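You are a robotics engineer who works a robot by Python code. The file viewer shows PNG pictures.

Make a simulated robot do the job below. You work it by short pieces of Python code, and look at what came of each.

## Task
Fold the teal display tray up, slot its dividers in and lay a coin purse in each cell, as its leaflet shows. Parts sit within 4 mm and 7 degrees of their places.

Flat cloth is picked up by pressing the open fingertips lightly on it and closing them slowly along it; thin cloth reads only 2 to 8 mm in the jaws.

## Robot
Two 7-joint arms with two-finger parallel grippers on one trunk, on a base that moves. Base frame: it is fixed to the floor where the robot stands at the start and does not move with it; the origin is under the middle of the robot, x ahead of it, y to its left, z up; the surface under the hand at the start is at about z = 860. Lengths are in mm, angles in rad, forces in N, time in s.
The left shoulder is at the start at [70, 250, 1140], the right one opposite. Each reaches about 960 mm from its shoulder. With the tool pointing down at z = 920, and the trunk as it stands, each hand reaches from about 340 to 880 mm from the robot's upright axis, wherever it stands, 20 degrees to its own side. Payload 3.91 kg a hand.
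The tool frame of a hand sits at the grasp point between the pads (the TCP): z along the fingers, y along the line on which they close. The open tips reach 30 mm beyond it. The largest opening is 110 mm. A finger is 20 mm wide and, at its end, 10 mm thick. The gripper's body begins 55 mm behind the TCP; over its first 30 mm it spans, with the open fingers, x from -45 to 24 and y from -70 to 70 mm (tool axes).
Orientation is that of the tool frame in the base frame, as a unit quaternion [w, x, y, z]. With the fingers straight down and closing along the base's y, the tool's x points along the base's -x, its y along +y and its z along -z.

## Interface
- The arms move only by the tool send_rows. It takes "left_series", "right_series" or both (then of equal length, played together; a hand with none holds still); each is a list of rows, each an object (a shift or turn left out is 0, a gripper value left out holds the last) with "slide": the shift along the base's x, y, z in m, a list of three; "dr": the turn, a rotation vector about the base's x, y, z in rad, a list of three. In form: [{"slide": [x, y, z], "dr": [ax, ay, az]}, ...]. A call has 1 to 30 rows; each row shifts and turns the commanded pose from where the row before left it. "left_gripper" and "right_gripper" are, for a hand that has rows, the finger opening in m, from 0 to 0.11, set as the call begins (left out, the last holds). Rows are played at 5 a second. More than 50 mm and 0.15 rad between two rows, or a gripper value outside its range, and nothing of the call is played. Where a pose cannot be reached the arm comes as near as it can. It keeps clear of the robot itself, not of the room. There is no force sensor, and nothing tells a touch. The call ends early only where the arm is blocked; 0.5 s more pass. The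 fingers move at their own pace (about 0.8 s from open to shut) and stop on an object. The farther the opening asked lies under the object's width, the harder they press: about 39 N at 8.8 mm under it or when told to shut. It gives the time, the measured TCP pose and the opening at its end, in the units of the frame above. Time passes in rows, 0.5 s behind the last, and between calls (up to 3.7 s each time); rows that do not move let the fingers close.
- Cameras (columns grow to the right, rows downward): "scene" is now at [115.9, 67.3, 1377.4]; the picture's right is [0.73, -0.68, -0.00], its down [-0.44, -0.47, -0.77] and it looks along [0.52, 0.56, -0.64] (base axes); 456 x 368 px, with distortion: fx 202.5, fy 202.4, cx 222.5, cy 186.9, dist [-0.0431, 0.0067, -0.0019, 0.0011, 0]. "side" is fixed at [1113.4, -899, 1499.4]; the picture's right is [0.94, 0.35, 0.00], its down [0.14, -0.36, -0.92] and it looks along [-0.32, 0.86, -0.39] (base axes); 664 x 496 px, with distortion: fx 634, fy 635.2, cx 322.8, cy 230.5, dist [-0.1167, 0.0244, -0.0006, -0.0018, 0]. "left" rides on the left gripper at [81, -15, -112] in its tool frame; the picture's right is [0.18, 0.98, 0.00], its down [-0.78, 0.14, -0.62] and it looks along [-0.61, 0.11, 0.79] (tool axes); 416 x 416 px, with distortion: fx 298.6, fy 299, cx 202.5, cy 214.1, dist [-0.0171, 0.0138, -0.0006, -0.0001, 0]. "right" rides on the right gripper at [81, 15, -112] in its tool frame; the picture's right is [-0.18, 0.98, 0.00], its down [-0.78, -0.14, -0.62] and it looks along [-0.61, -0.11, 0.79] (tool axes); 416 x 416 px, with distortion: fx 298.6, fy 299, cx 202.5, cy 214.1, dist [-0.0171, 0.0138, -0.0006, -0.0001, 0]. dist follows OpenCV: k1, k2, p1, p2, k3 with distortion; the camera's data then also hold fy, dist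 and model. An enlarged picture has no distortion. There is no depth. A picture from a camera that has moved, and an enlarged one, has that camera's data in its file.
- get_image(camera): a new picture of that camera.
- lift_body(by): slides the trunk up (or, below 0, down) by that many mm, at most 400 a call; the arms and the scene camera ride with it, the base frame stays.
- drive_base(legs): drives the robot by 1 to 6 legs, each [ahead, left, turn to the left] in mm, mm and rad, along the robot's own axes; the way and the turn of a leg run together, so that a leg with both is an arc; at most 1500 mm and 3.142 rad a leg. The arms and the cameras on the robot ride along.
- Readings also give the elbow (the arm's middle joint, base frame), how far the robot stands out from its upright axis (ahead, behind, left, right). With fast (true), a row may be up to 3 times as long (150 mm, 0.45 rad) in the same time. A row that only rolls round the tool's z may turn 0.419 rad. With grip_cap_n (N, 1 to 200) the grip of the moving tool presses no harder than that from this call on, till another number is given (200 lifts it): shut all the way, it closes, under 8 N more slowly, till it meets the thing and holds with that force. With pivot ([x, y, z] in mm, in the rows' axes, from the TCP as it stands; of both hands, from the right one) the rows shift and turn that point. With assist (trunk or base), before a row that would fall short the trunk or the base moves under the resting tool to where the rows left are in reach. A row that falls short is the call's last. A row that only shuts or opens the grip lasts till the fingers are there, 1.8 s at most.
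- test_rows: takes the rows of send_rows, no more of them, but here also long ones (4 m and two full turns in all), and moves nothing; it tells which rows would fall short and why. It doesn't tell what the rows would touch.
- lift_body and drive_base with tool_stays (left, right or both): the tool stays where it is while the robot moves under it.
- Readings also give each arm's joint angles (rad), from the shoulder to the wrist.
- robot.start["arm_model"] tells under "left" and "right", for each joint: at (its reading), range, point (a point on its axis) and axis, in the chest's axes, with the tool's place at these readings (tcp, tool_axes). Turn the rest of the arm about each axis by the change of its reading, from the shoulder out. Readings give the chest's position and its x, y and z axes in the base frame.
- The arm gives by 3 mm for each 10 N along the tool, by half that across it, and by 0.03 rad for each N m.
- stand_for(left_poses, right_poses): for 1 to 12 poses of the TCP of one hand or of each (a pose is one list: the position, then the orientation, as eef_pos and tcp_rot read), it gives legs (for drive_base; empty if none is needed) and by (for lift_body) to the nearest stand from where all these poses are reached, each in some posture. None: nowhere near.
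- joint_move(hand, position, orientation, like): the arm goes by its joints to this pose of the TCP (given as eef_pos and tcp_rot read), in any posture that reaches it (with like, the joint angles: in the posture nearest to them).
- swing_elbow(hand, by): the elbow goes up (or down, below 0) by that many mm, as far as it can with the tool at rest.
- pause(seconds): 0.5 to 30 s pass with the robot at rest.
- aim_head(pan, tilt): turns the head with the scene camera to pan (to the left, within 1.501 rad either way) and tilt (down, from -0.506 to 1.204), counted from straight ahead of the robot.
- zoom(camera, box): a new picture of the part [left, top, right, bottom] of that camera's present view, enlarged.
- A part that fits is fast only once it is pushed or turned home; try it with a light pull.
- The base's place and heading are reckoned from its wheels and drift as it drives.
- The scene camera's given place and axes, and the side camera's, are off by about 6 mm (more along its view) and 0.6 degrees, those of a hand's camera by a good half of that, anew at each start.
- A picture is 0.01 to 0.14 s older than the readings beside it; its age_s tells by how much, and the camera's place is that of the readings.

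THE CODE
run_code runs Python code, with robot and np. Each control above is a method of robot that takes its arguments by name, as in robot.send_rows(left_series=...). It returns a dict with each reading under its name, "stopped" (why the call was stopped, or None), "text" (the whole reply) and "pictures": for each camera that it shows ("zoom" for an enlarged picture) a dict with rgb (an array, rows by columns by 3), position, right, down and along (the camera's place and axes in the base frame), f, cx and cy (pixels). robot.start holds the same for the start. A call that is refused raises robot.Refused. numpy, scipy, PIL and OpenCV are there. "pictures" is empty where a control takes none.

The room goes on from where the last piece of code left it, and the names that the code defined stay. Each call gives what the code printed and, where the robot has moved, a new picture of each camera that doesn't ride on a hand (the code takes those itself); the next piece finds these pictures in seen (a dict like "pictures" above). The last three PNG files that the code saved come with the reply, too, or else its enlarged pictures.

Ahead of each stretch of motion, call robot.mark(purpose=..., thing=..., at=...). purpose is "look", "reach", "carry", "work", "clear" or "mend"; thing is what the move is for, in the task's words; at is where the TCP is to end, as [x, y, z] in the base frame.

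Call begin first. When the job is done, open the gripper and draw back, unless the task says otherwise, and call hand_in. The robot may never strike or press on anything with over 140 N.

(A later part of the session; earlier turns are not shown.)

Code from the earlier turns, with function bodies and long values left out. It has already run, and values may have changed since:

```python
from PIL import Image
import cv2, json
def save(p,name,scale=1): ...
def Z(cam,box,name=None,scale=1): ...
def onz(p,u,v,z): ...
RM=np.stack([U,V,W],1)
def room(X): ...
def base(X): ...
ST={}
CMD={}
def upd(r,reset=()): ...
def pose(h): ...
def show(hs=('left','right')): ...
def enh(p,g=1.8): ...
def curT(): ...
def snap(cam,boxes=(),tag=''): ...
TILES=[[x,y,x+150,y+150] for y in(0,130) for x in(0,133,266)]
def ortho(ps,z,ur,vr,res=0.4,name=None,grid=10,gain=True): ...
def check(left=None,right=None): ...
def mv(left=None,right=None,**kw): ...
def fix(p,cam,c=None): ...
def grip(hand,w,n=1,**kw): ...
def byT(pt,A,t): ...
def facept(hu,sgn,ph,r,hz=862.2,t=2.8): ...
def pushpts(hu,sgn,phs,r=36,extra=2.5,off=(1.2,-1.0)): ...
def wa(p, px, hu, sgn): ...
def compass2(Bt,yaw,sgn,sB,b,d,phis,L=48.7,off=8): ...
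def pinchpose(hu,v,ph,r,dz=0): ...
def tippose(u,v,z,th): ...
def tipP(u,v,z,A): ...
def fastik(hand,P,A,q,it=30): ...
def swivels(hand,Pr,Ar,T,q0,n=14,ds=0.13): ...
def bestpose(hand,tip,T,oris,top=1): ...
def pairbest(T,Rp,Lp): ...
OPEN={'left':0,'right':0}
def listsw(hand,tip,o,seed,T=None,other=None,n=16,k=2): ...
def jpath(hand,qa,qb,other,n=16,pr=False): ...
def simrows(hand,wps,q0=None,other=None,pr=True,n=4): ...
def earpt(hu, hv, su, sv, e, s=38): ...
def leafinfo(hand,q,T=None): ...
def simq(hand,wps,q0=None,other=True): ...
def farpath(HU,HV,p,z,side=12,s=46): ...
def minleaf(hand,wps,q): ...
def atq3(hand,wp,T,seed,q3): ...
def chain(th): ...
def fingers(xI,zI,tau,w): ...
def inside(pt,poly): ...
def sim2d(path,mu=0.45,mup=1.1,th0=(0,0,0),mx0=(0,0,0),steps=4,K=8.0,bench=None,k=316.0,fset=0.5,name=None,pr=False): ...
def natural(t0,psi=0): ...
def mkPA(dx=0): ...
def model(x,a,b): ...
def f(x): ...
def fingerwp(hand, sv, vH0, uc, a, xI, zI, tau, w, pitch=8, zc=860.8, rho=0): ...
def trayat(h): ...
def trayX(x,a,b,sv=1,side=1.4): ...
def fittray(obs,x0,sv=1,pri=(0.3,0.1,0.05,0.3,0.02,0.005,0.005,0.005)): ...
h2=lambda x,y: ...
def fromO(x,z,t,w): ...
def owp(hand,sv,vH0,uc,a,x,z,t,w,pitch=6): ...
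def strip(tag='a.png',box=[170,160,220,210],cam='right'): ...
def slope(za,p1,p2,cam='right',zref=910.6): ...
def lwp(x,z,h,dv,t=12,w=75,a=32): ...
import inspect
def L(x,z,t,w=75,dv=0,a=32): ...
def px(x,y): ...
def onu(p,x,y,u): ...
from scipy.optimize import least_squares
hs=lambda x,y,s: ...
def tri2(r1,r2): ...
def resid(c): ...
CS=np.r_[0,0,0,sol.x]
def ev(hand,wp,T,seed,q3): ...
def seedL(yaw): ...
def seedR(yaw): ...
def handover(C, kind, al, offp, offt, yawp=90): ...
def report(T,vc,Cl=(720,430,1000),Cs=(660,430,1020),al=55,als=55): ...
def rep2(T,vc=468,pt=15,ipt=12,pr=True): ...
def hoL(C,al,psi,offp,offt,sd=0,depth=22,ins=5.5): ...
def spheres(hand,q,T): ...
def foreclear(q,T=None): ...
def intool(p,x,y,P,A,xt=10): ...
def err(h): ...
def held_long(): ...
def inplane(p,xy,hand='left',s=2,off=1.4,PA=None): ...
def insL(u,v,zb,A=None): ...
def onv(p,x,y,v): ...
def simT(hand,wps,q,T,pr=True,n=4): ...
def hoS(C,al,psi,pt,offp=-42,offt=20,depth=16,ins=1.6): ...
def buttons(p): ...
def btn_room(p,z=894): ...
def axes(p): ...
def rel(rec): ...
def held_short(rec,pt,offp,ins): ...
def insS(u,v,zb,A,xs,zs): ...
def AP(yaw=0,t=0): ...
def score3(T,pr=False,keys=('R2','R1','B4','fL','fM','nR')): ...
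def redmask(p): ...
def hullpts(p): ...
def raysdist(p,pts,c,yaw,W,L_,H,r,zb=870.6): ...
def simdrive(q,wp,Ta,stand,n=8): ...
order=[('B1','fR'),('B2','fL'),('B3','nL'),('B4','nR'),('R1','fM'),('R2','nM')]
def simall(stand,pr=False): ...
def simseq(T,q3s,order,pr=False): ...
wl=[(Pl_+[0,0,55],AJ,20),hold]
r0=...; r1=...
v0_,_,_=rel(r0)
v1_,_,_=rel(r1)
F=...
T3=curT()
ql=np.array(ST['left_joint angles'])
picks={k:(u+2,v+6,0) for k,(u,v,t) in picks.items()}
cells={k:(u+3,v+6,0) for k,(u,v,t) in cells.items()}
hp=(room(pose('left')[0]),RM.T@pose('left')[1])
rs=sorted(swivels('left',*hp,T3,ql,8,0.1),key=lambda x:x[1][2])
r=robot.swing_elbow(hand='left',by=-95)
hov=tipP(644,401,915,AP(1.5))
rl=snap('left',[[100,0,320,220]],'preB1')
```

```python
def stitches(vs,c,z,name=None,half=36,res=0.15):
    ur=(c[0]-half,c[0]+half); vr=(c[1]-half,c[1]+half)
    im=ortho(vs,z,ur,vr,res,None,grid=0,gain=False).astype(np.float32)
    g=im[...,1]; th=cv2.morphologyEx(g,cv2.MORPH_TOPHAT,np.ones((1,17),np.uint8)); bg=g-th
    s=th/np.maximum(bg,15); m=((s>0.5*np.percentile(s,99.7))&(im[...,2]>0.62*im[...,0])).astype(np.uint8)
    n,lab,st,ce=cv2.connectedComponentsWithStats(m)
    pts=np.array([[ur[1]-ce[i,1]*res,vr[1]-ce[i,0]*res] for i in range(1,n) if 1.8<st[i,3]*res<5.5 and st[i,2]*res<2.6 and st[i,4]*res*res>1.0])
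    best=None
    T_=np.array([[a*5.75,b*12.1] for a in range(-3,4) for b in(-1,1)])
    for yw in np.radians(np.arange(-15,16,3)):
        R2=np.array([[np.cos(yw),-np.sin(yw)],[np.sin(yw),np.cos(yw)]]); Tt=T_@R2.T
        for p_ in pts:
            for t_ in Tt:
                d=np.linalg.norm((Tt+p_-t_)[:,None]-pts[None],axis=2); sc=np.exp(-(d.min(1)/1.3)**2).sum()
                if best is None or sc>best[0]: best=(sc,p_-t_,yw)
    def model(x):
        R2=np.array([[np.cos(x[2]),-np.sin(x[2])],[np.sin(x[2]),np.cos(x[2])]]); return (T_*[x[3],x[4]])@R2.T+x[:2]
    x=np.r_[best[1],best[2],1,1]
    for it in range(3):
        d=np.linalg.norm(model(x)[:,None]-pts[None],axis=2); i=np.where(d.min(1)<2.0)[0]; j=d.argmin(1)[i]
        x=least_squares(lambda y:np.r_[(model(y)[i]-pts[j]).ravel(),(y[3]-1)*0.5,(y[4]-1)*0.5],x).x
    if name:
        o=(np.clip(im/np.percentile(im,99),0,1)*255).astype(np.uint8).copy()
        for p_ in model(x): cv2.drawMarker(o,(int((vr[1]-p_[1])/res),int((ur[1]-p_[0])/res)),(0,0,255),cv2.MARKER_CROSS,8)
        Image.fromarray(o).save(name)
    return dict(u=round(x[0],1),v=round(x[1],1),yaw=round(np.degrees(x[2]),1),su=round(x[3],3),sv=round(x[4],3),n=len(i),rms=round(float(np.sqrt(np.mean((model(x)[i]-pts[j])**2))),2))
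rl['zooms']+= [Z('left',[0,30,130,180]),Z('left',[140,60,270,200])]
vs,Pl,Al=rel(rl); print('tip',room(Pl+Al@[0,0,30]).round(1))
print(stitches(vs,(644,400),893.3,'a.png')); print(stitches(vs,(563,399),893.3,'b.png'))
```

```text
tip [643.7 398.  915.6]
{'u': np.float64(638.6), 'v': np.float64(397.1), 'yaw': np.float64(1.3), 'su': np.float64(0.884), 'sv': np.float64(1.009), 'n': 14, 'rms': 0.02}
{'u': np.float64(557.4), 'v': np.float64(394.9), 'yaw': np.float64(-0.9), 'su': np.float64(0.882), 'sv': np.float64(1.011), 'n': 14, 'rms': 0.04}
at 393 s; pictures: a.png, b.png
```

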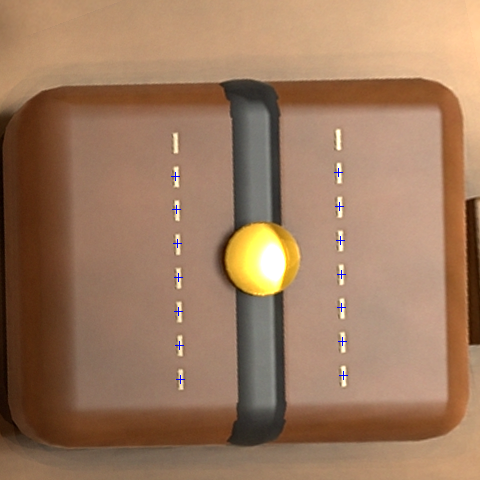

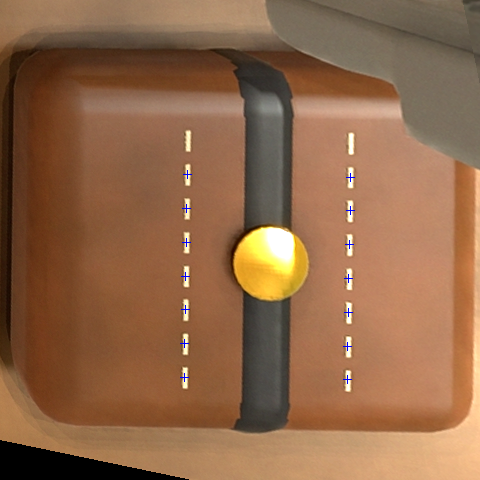

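```python
src=inspect.getsource(stitches).replace("[[a*5.75,b*12.1] for a in range(-3,4) for b in(-1,1)]","[[(a-3.5)*5.08,b*12.2] for a in range(8) for b in(-1,1)]").replace("round(x[0],1)","round(float(x[0]),1)").replace("round(x[1],1)","round(float(x[1]),1)").replace("round(np.degrees(x[2]),1)","round(float(np.degrees(x[2])),1)").replace("round(x[3],3)","round(float(x[3]),3)").replace("round(x[4],3)","round(float(x[4]),3)")
exec(src)
b1=stitches(vs,(644,400),893.3); b3=stitches(vs,(560,396),893.3); print(b1,b3)
zt=Z('side',[293,195,345,245]); save(enh(zt),'a.png',1.6)
```

```text
{'u': 641.2, 'v': 397.1, 'yaw': 1.3, 'su': 0.999, 'sv': 1.001, 'n': 16, 'rms': 0.02} {'u': 559.9, 'v': 394.8, 'yaw': -0.9, 'su': 0.999, 'sv': 1.002, 'n': 16, 'rms': 0.04}
at 393 s; pictures: a.png
```

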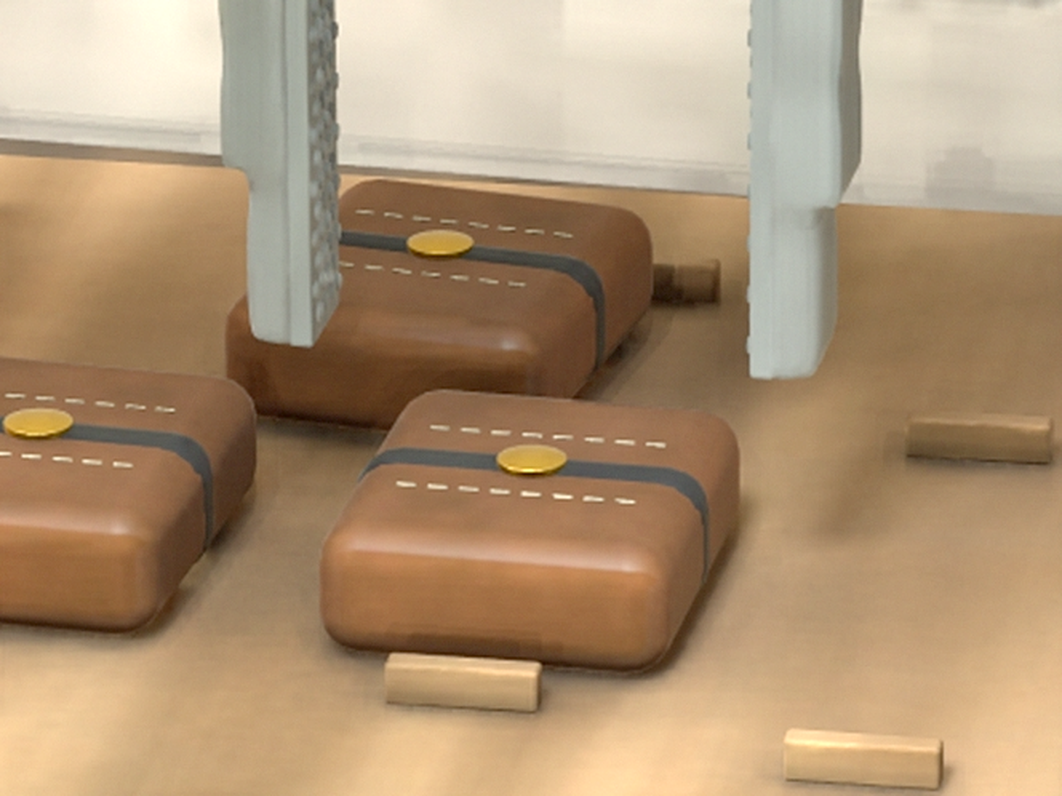

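```python
ztf=fix(zt,'side',CS)
a=onv(ztf,*hs(312,347,1.6),385.9-0.8); b=onv(ztf,*hs(750,379,1.6),385.9+0.8); c=onv(ztf,*hs(516,492,1.6),382.8); d=onv(ztf,*hs(548,436,1.6),407.2)
print(a.round(1),b.round(1),c.round(1),d.round(1),'tips above top',((a+b)/2-(c+d)/2).round(1), 'bottom',onv(ztf,*hs(490,661,1.6),364).round(1))
print('finger thickness',onv(ztf,*hs(247,250,1.6),387).round(1),onv(ztf,*hs(312,250,1.6),385).round(1))
```

```text
[606.8 385.1 914.1] [676.8 386.7 913.9] [640.1 382.8 893.3] [639.7 407.2 893. ] tips above top [ 1.9 -9.1 20.9] bottom [640.1 364.  872.3]
finger thickness [596.  387.  928.9] [607.  385.  930.5]
at 393 s; pictures: none, as the robot has not moved
```

```python
rec=snap('left',TILES,'B1 hover again')
Image.fromarray(rec['full']['rgb']).resize((832,832),Image.LANCZOS).save('l_full.png')
s=robot.get_image(camera='side')['pictures']['side']
Image.fromarray(s['rgb']).resize((1328,992),Image.LANCZOS).save('s_full.png')
vs,P,A=rel(rec)
print(room(P),stitches(vs,(641.2,397.1),893.3,'st.png'))
```

```text
[643.66 397.92 945.63] {'u': 641.2, 'v': 397.1, 'yaw': 1.3, 'su': 0.999, 'sv': 1.001, 'n': 16, 'rms': 0.06}
at 393 s; pictures: l_full.png, s_full.png, st.png
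```

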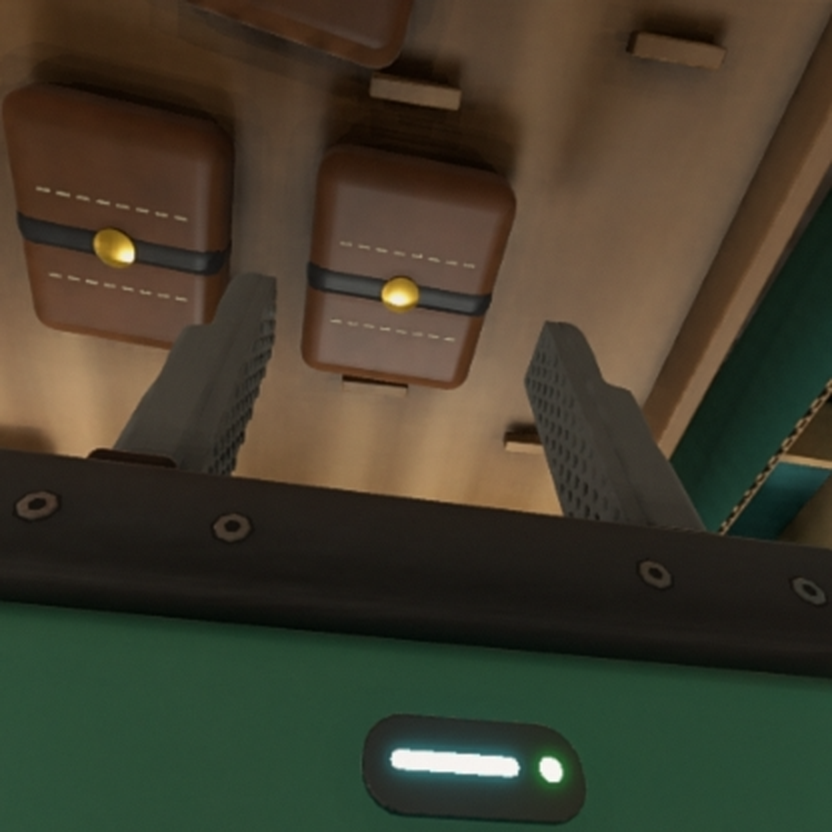

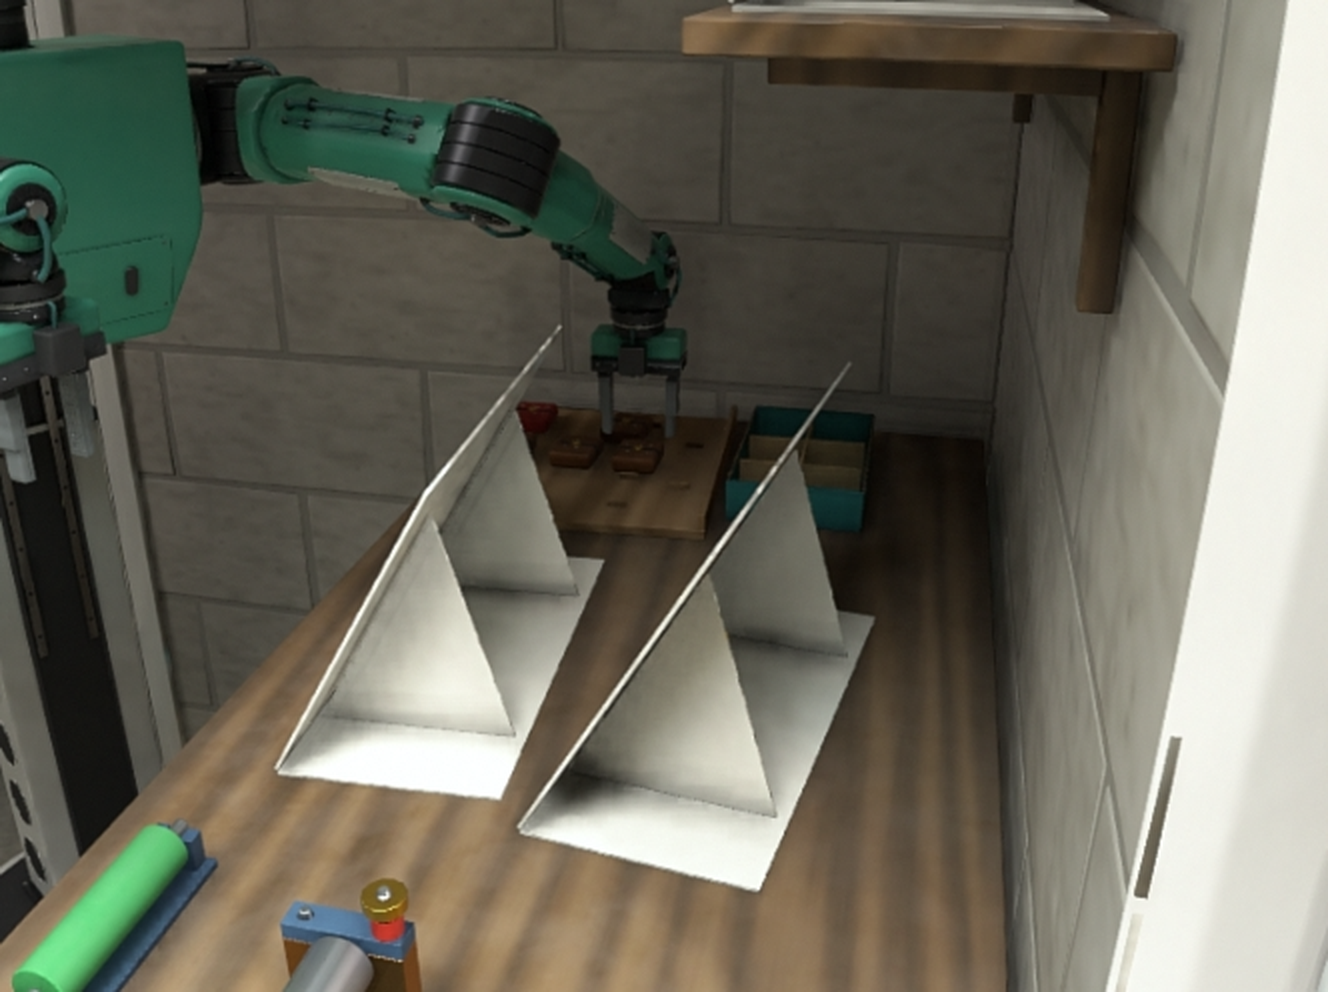

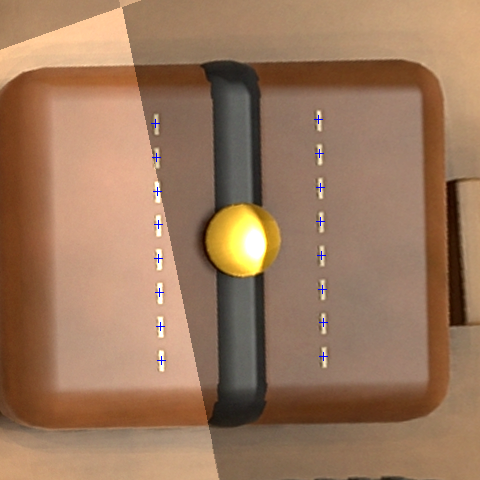

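```python
A=AP(1.3)
robot.mark(purpose='reach',thing='first brown coin purse',at=list(base([641.2,397.1,914])))
mv(left=[tipP(641.7,400,885,A)],step=16)
rec=snap('left',[[120,40,290,210]],'B1 down'); vs,P,A_=rel(rec); print(room(P),stitches(vs,(641.2,397.1),893.3))
Image.fromarray(rec['full']['rgb']).resize((832,832),Image.LANCZOS).save('l_full.png')
z=Z('side',[285,195,355,255]); Image.fromarray(z['rgb']).save('s_z.png')
```

```text
left tcp [639.8 397.1 913.8] err [-1.9 -2.9 -1.2] rot [ 0.2  0.1 -0.1] open 67.8 elbow [ 584.   77. 1282.] q [1.54 0.07 2.1  1.89 1.79 1.09 0.12]
t 394.2 chest [  37.   70. 1306.] stopped None
[639.5  397.18 914.69] {'u': 639.7, 'v': 398.5, 'yaw': 1.3, 'su': 0.999, 'sv': 1.003, 'n': 16, 'rms': 0.03}
at 394 s; pictures: scene, side, l_full.png, s_z.png
```

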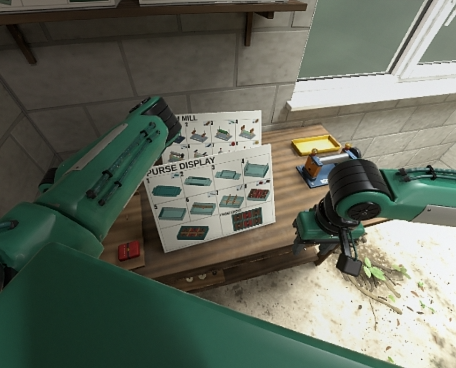

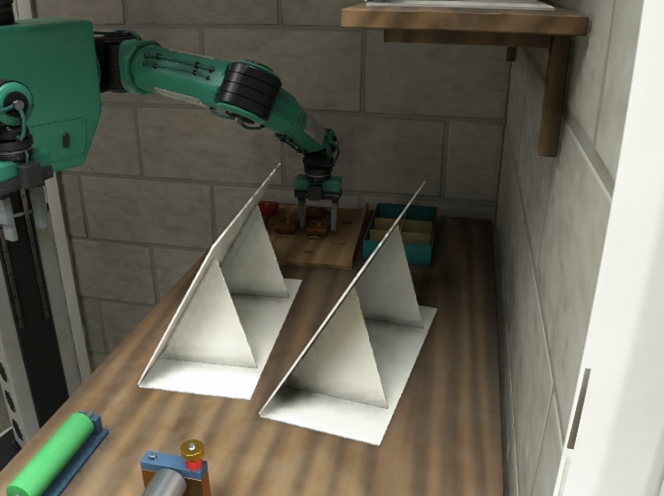

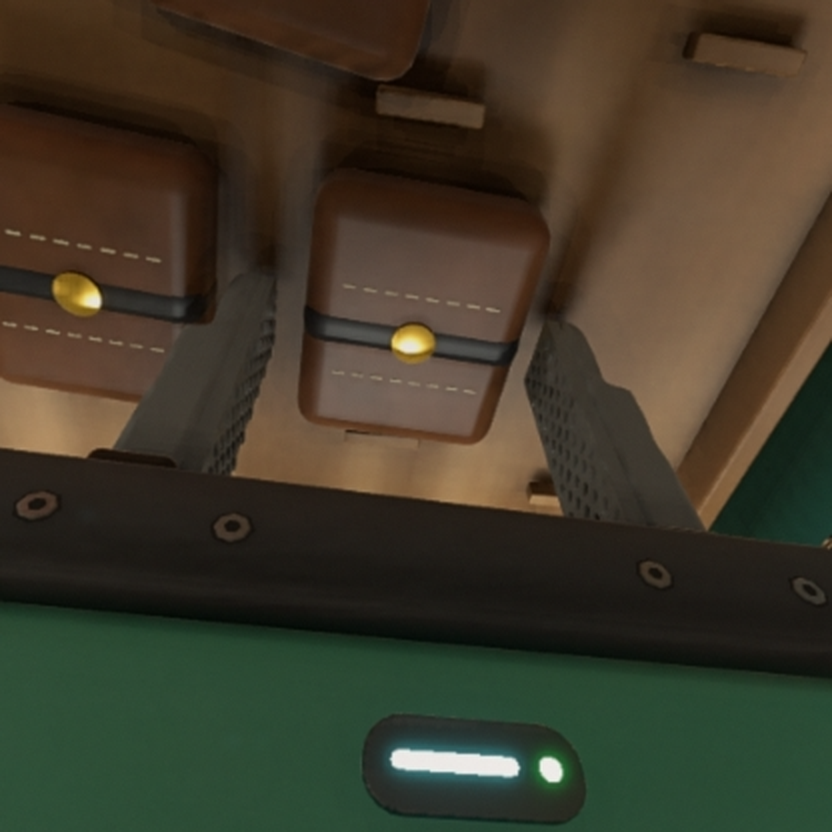

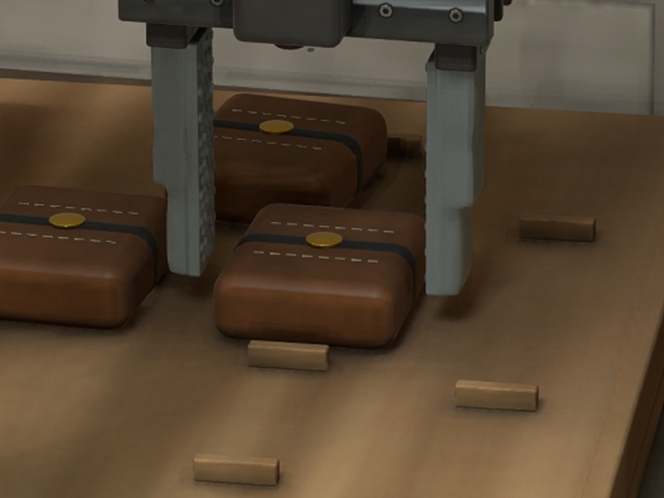

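```python
grip('left',50.5,1)
rec=snap('left',[[120,40,290,230]],'B1 held'); vs,P,A_=rel(rec); print(room(P),stitches(vs,(640,398),893.3))
Image.fromarray(rec['full']['rgb']).resize((832,832),Image.LANCZOS).save('l_full.png')
z=Z('side',[285,195,355,255]); Image.fromarray(z['rgb']).save('s_z.png')
A=AP(1.3)
check(left=[tipP(641.7,400,940,A),tipP(888,333,940,A)])
```

```text
left tcp [639.9 397.1 914.1] err [-1.8 -2.9 -0.9] rot [ 0.2  0.1 -0.1] open 54.8 elbow [ 583.   74. 1283.] q [1.54 0.07 2.1  1.89 1.79 1.09 0.12]
t 394.9 chest [  37.   70. 1306.] stopped None
[639.62 397.16 914.99] {'u': 638.9, 'v': 398.5, 'yaw': 1.3, 'su': 1.0, 'sv': 1.002, 'n': 16, 'rms': 0.04}
left q_end [1.52 0.2  1.93 1.06 1.44 1.24 0.9 ] {}
arm-arm 266
at 395 s; pictures: scene, side, l_full.png, s_z.png
```

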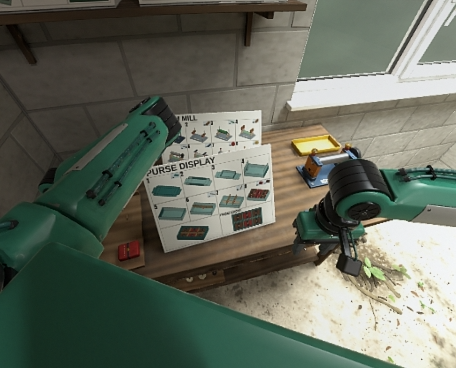

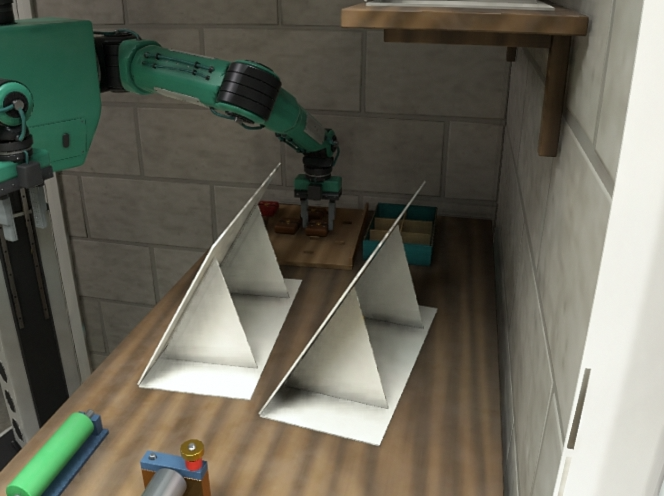

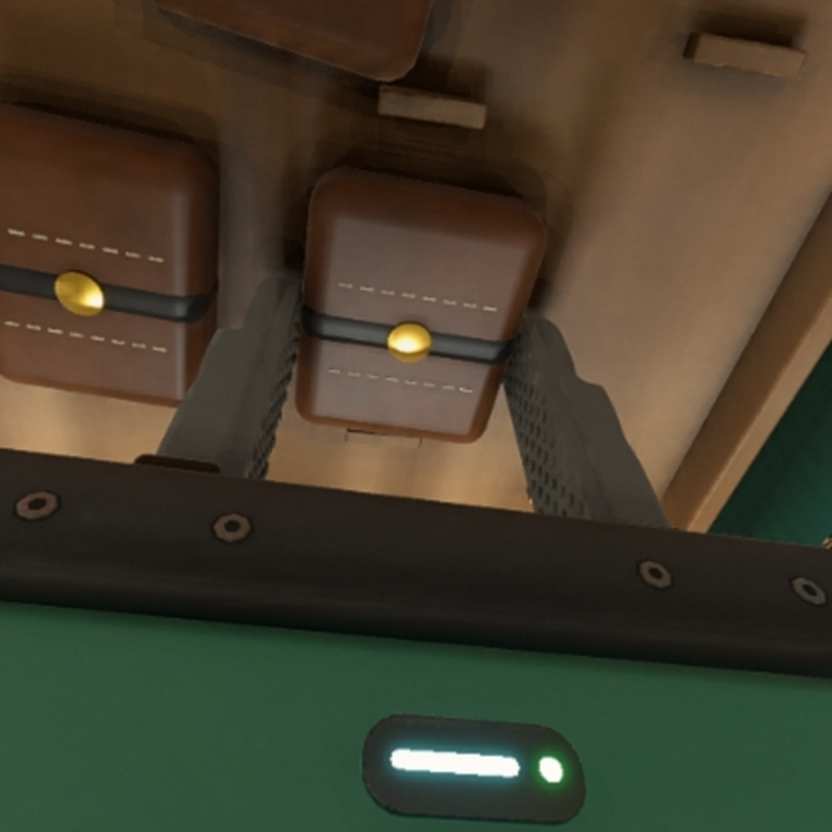

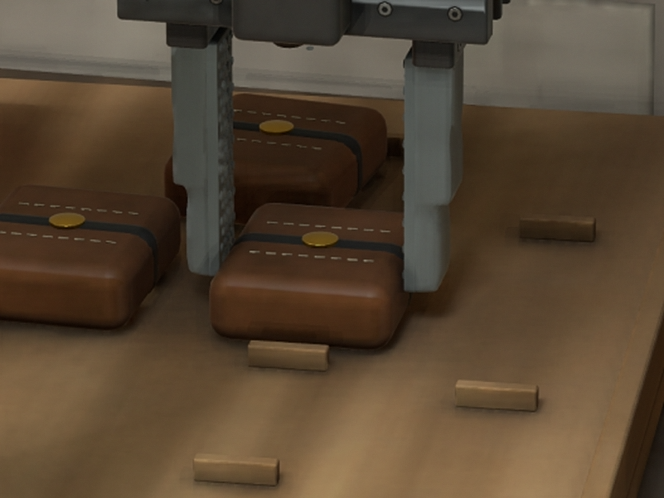

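```python
A=AP(1.3)
robot.mark(purpose='carry',thing='first brown coin purse to the far right end cell',at=list(base([888,331,936])))
mv(left=[(*tipP(642,400,905,A),20),(*tipP(665,394,932,A),36),(*tipP(720,378,940,A),45),(*tipP(860,340,938,A),45),(*tipP(889,333.5,931,A),25)])
T9=TILES+[[0,230,150,380],[266,230,416,380]]
rec=snap('left',TILES+[[120,40,290,230]],'B1 over fR'); vs,P,A_=rel(rec); recB1=rec
print(room(P),stitches(vs,room(P)[:2],room(P)[2]-21.7))
Image.fromarray(rec['full']['rgb']).resize((832,832),Image.LANCZOS).save('l_full.png')
z=Z('side',[358,185,443,270]); Image.fromarray(z['rgb']).save('s_z.png')
o=ortho(vs,902.2,(760,950),(280,560),0.25,'o902.png')
```

```text
left tcp [887.1 331.1 960.2] err [-1.9 -2.4 -0.8] rot [ 0.2 -0.   0. ] open 54.8 elbow [ 603.  126. 1273.] q [1.5  0.19 1.93 1.07 1.47 1.23 0.9 ]
t 397.7 chest [  36.   71. 1305.] stopped None
[887.69 330.29 959.83] {'u': 887.0, 'v': 331.6, 'yaw': 1.5, 'su': 0.998, 'sv': 1.003, 'n': 15, 'rms': 0.04}
at 398 s; pictures: scene, side, l_full.png, s_z.png, o902.png
```

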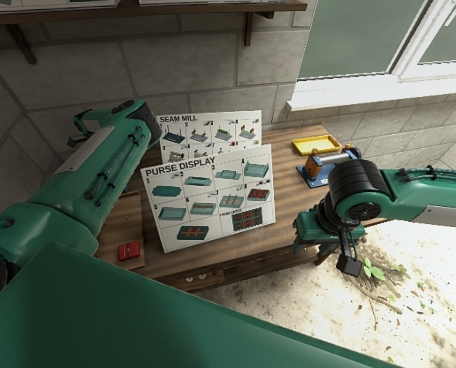

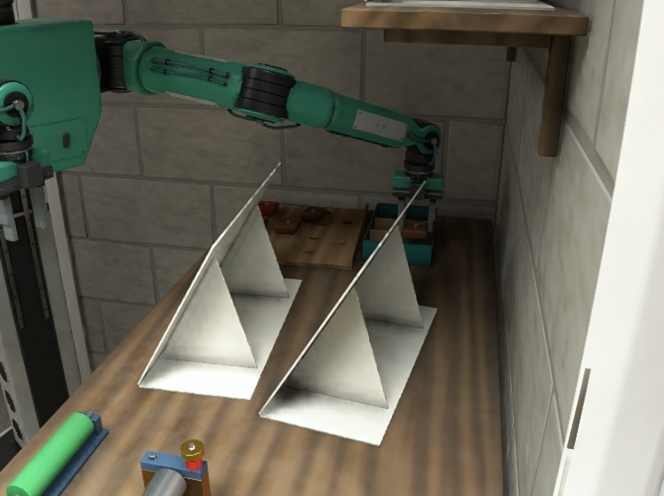

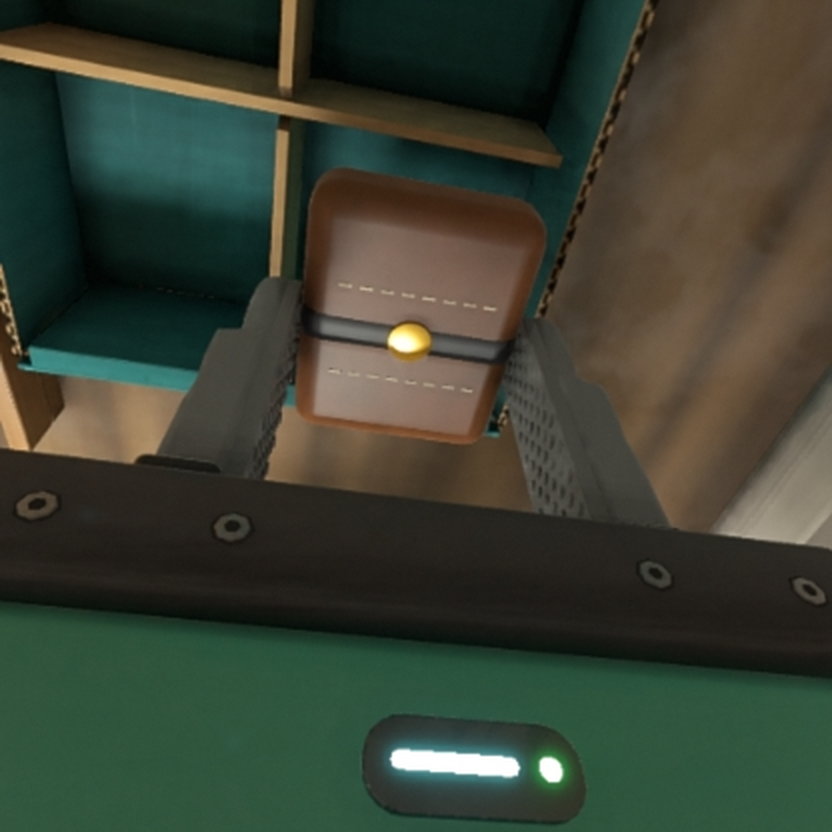

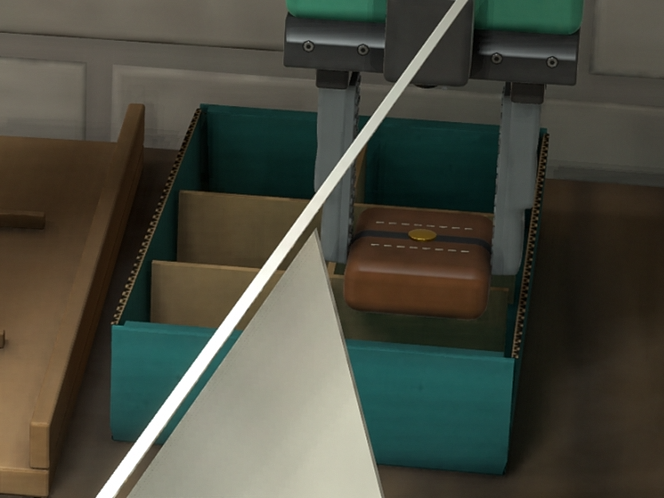

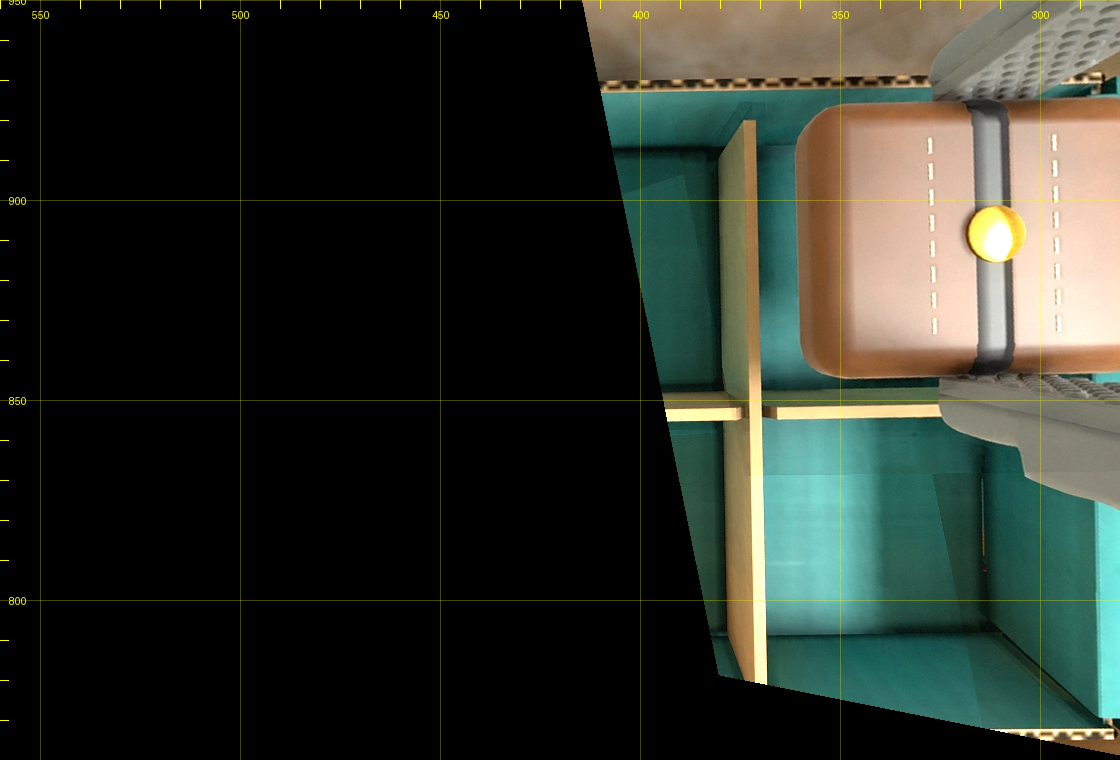

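```python
o=ortho(vs,862.2,(760,940),(270,420),0.16,'o862.png')
o=ortho(vs,906.5,(760,940),(270,420),0.16,'o906.png')
```

```text
at 398 s; pictures: o862.png, o906.png
```

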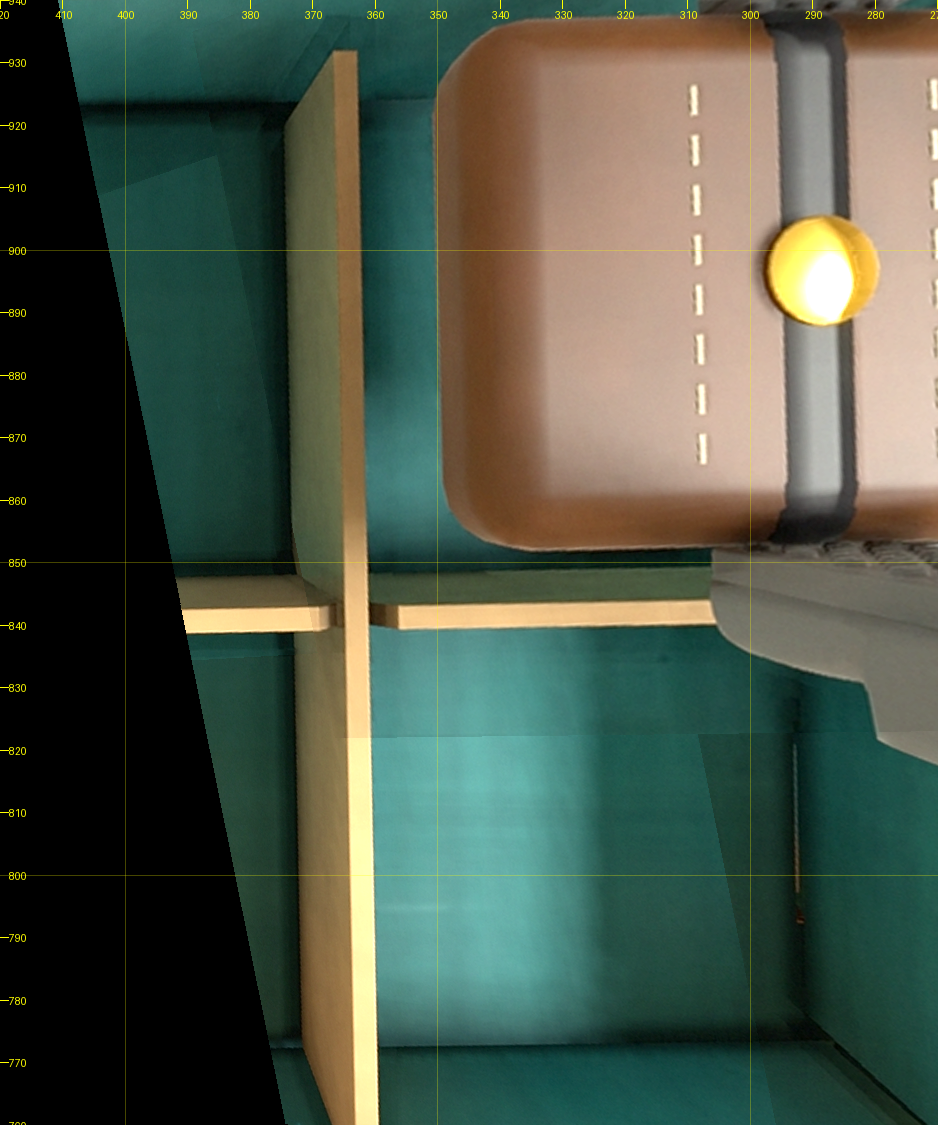

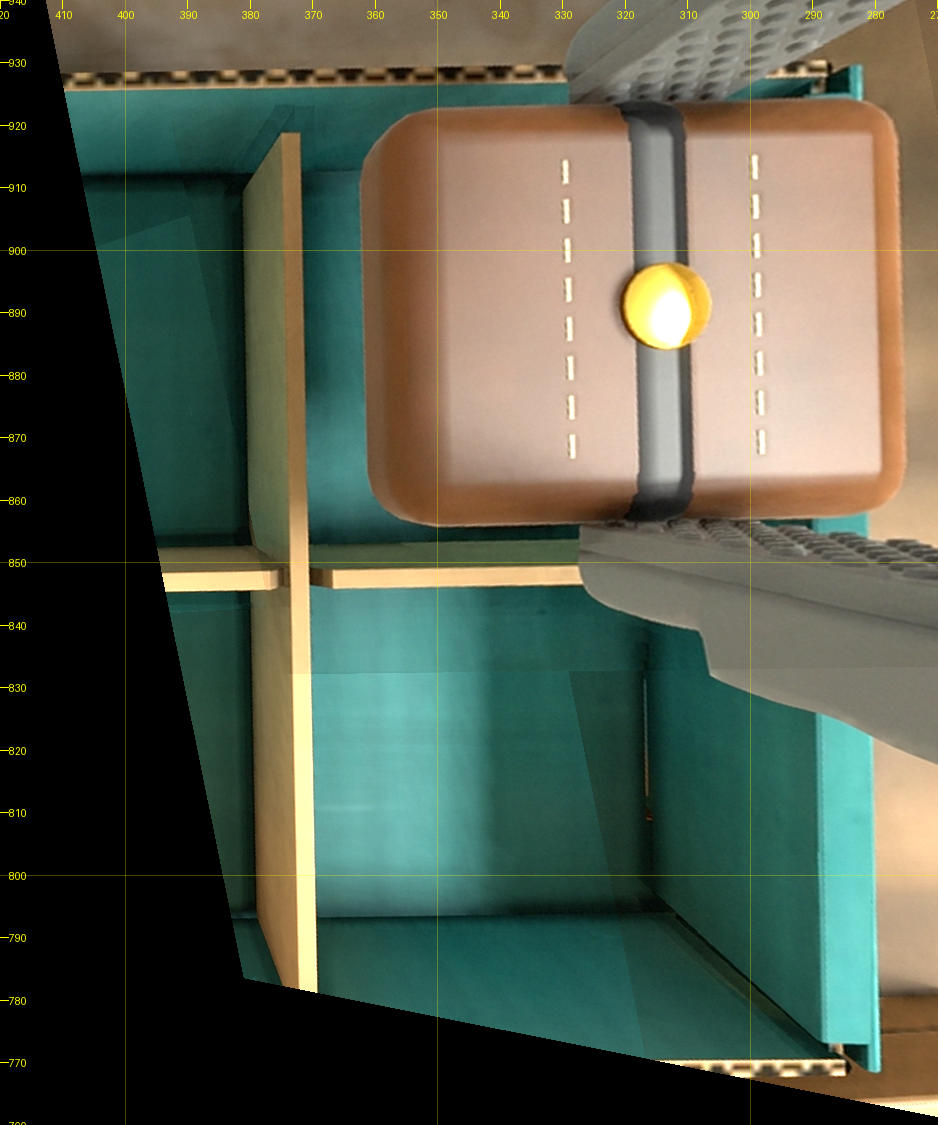

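```python
A=AP(1.0)
mv(left=[tipP(888.7,334.4,906.3,A)],step=13)
rec=snap('left',TILES+[[120,40,290,230]],'B1 in fR'); vs,P,A_=rel(rec)
print(room(P),stitches(vs,room(P)[:2],room(P)[2]-21.7))
Image.fromarray(rec['full']['rgb']).resize((832,832),Image.LANCZOS).save('l_full.png')
z=Z('side',[385,205,443,255]); Image.fromarray(z['rgb']).save('s_z.png')
o=ortho(vs,902.2,(780,940),(270,400),0.16,'o902.png')
```

```text
left tcp [887.4 330.6 935.7] err [-1.3 -3.8 -0.6] rot [ 0.2 -0.   0.3] open 54.8 elbow [ 603.  129. 1256.] q [1.46 0.2  1.95 1.04 1.48 1.21 0.9 ]
t 398.7 chest [  36.   71. 1305.] stopped None
Traceback (most recent call last):
  File "code268", line 4, in <module>
    print(room(P),stitches(vs,room(P)[:2],room(P)[2]-21.7))
                  ~~~~~~~~^^^^^^^^^^^^^^^^^^^^^^^^^^^^^^^^
TypeError: 'NoneType' object is not subscriptable
at 399 s; pictures: scene, side, 1325_zoom.png, 1326_zoom.png, 1327_zoom.png
```

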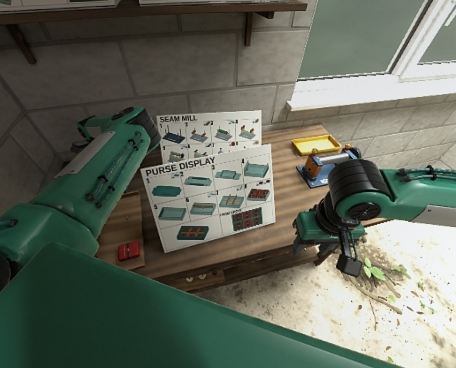

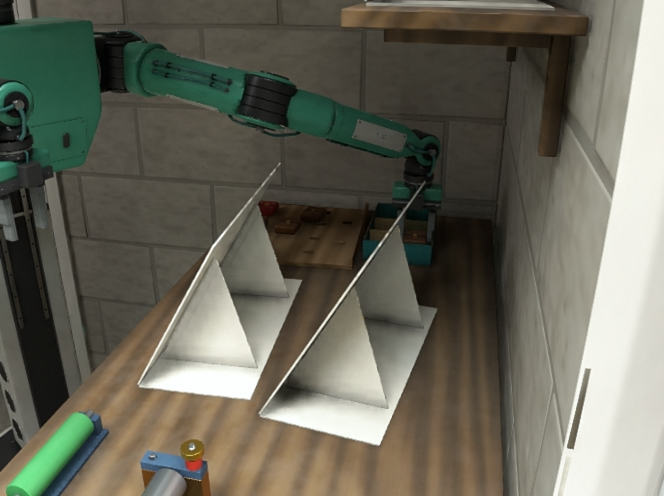

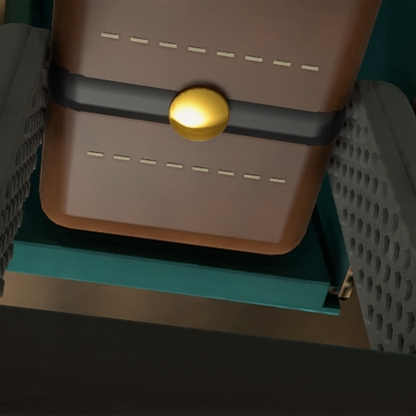

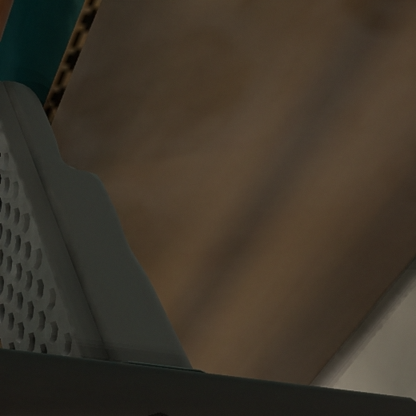

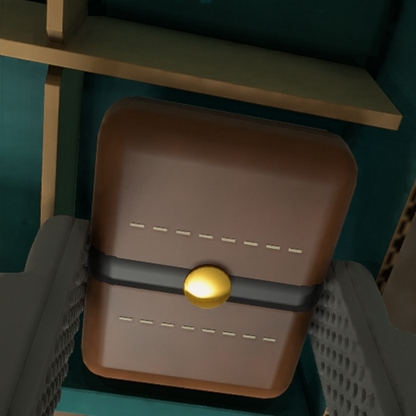

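```python
from scipy import ndimage as ndi
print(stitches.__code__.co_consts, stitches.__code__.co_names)
Image.fromarray(rec['full']['rgb']).resize((832,832),Image.LANCZOS).save('l_full.png')
z=Z('side',[385,205,443,255]); Image.fromarray(z['rgb']).save('s_z.png')
o=ortho(vs,902.2,(780,940),(270,400),0.16,'o902.png')
print(room(P))
for sub in ([vs[-1]],[vs[5]]):
    try: print(stitches(sub,room(P)[:2],room(P)[2]-21.7))
    except Exception as e: print('fail',e)
```

```text
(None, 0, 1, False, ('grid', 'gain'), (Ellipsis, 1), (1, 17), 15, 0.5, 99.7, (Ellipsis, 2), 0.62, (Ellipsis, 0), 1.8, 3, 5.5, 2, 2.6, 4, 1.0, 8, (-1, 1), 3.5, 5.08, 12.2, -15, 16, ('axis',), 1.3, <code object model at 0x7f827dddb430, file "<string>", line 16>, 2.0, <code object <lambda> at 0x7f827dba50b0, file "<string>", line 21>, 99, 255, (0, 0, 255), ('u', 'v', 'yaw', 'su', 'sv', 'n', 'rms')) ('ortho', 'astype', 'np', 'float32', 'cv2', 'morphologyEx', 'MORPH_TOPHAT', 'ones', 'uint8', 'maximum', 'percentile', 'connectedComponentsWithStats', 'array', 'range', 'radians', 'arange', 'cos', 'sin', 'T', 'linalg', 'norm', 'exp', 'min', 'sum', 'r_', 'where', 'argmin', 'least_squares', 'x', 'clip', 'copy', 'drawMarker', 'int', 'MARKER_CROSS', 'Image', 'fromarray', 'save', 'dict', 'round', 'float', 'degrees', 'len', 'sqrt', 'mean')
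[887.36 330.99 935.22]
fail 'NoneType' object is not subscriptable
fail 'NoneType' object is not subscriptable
at 399 s; pictures: l_full.png, s_z.png, o902.png
```

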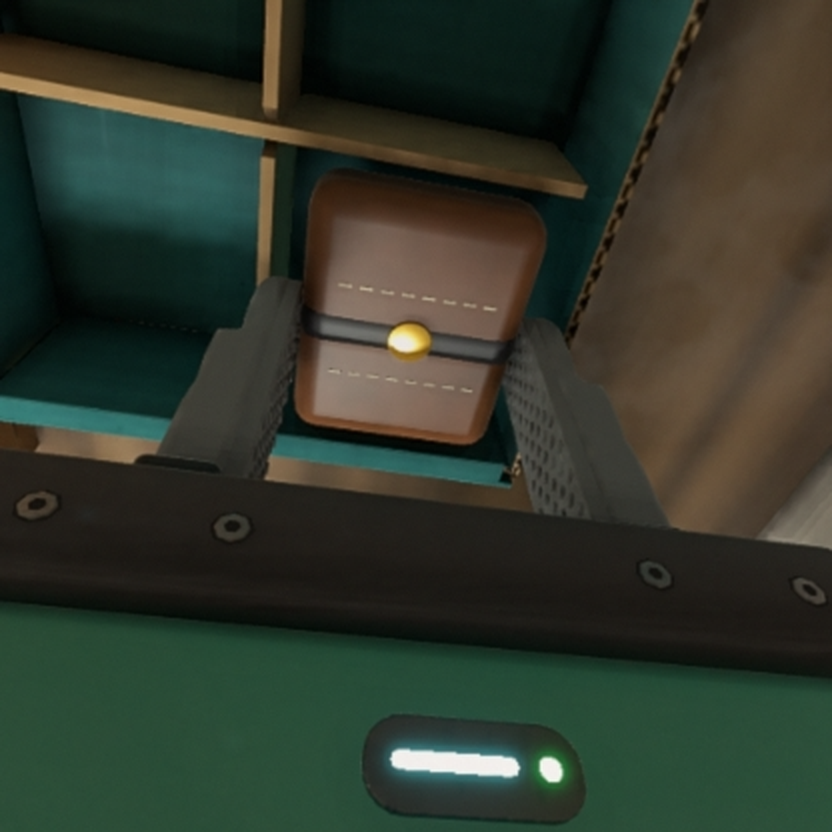

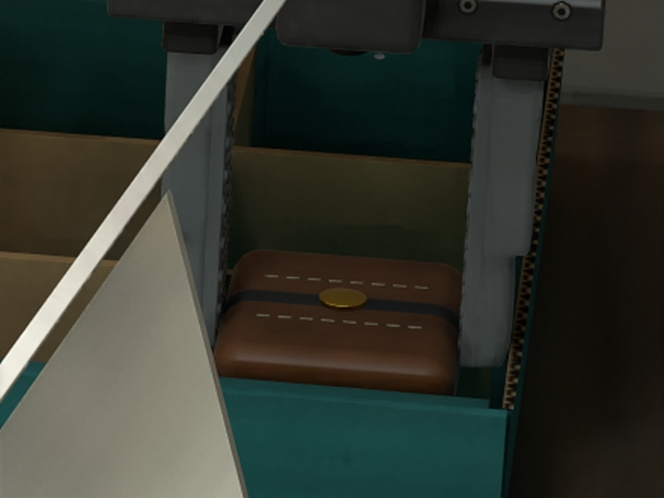

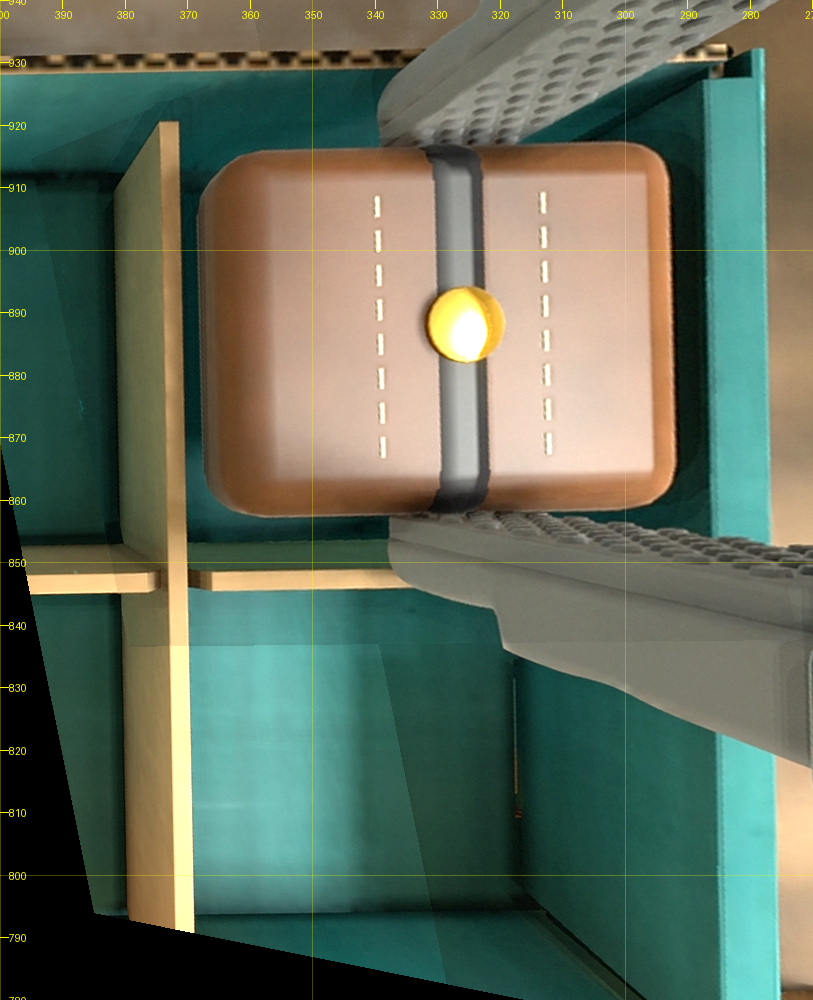

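```python
def st2(vs,c,z,name=None,half=30,res=0.15):
    o=ortho(vs,z,(c[0]-half,c[0]+half),(c[1]-half,c[1]+half),res,None,grid=0,gain=False)
    g=o[...,1].astype(np.float32); g=cv2.GaussianBlur(g,(0,0),0.8)
    th=cv2.morphologyEx(g,cv2.MORPH_TOPHAT,np.ones((1,15),np.uint8)); bg=g-th+4
    rel_=th/bg; best=None
    for thr in (0.6,0.45,0.3,0.2,0.14):
        n,lab,stt,cen=cv2.connectedComponentsWithStats((rel_>thr).astype(np.uint8))
        pts=[]
        for i in range(1,n):
            w,h=stt[i,2]*res,stt[i,3]*res
            if 2.0<h<4.6 and w<2.2:
                m=lab==i; yy,xx=np.nonzero(m); pts.append([c[0]+half-yy.mean()*res,c[1]+half-xx.mean()*res])
        if len(pts)<8: continue
        pts=np.array(pts); M=np.array([[(i-3.5)*5.08,s*12.2] for i in range(8) for s in(-1,1)])
        for yw in np.radians(np.arange(-16,17,2)):
            Rm=np.array([[np.cos(yw),-np.sin(yw)],[np.sin(yw),np.cos(yw)]]); MM=M@Rm.T
            for p in pts:
                for m in MM:
                    d=np.linalg.norm(pts[:,None]-(MM+p-m)[None],axis=2).min(1); sc=np.exp(-d**2/1.3).sum()
                    if best is None or sc>best[0]: best=(sc,p-m,yw,pts,M)
        if best and best[0]>13: break
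    if best is None: return None
    sc,t,yw,pts,M=best
    def model(x):
        Rm=np.array([[np.cos(x[2]),-np.sin(x[2])],[np.sin(x[2]),np.cos(x[2])]]); return (M*x[3:5])@Rm.T+x[:2]
    x=np.r_[t,yw,1,1]
    from scipy.optimize import least_squares
    for it in range(2):
        D=np.linalg.norm(pts[:,None]-model(x)[None],axis=2); k=D.min(1)<2.0; j=D.argmin(1)[k]
        x=least_squares(lambda x:np.r_[(model(x)[j]-pts[k]).ravel(),0.5*(x[3:5]-1)],x).x
    if name:
        a=(np.clip(o/np.percentile(o,99),0,1)*255).astype(np.uint8).copy()
        for p in model(x): cv2.drawMarker(a,(int((c[1]+half-p[1])/res),int((c[0]+half-p[0])/res)),(0,0,255),cv2.MARKER_CROSS,8)
        Image.fromarray(a).save(name)
    return dict(u=round(float(x[0]),1),v=round(float(x[1]),1),yaw=round(float(np.degrees(x[2])),1),su=round(float(x[3]),3),sv=round(float(x[4]),3),n=int(k.sum()),rms=round(float(np.sqrt(((model(x)[j]-pts[k])**2).sum(1).mean())),2))
print(st2(vs,room(P)[:2],room(P)[2]-21.7))
robot.mark(purpose='clear',thing='first brown coin purse',at=list(base([886.7,331,935])))
grip('left',59,1)
rec=snap('left',TILES+[[120,60,290,250]],'B1 released'); vs,P,A_=rel(rec)
print(room(P),st2(vs,(887,332),885,'st.png'))
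Image.fromarray(rec['full']['rgb']).resize((832,832),Image.LANCZOS).save('l_full.png')
o=ortho(vs,885,(780,940),(270,400),0.16,'o885.png')
```

```text
{'u': 886.7, 'v': 332.3, 'yaw': 1.4, 'su': 0.998, 'sv': 1.003, 'n': 16, 'rms': 0.04}
left tcp [887.  331.1 935.8] err [-1.7 -3.3 -0.5] rot [ 0.2 -0.   0.3] open 59.0 elbow [ 600.  127. 1257.] q [1.46 0.2  1.95 1.03 1.48 1.21 0.91]
t 399.3 chest [  36.   71. 1305.] stopped None
[887.86 331.49 935.89] {'u': 886.6, 'v': 333.0, 'yaw': 1.3, 'su': 0.988, 'sv': 0.993, 'n': 16, 'rms': 0.05}
at 399 s; pictures: scene, side, st.png, l_full.png, o885.png
```

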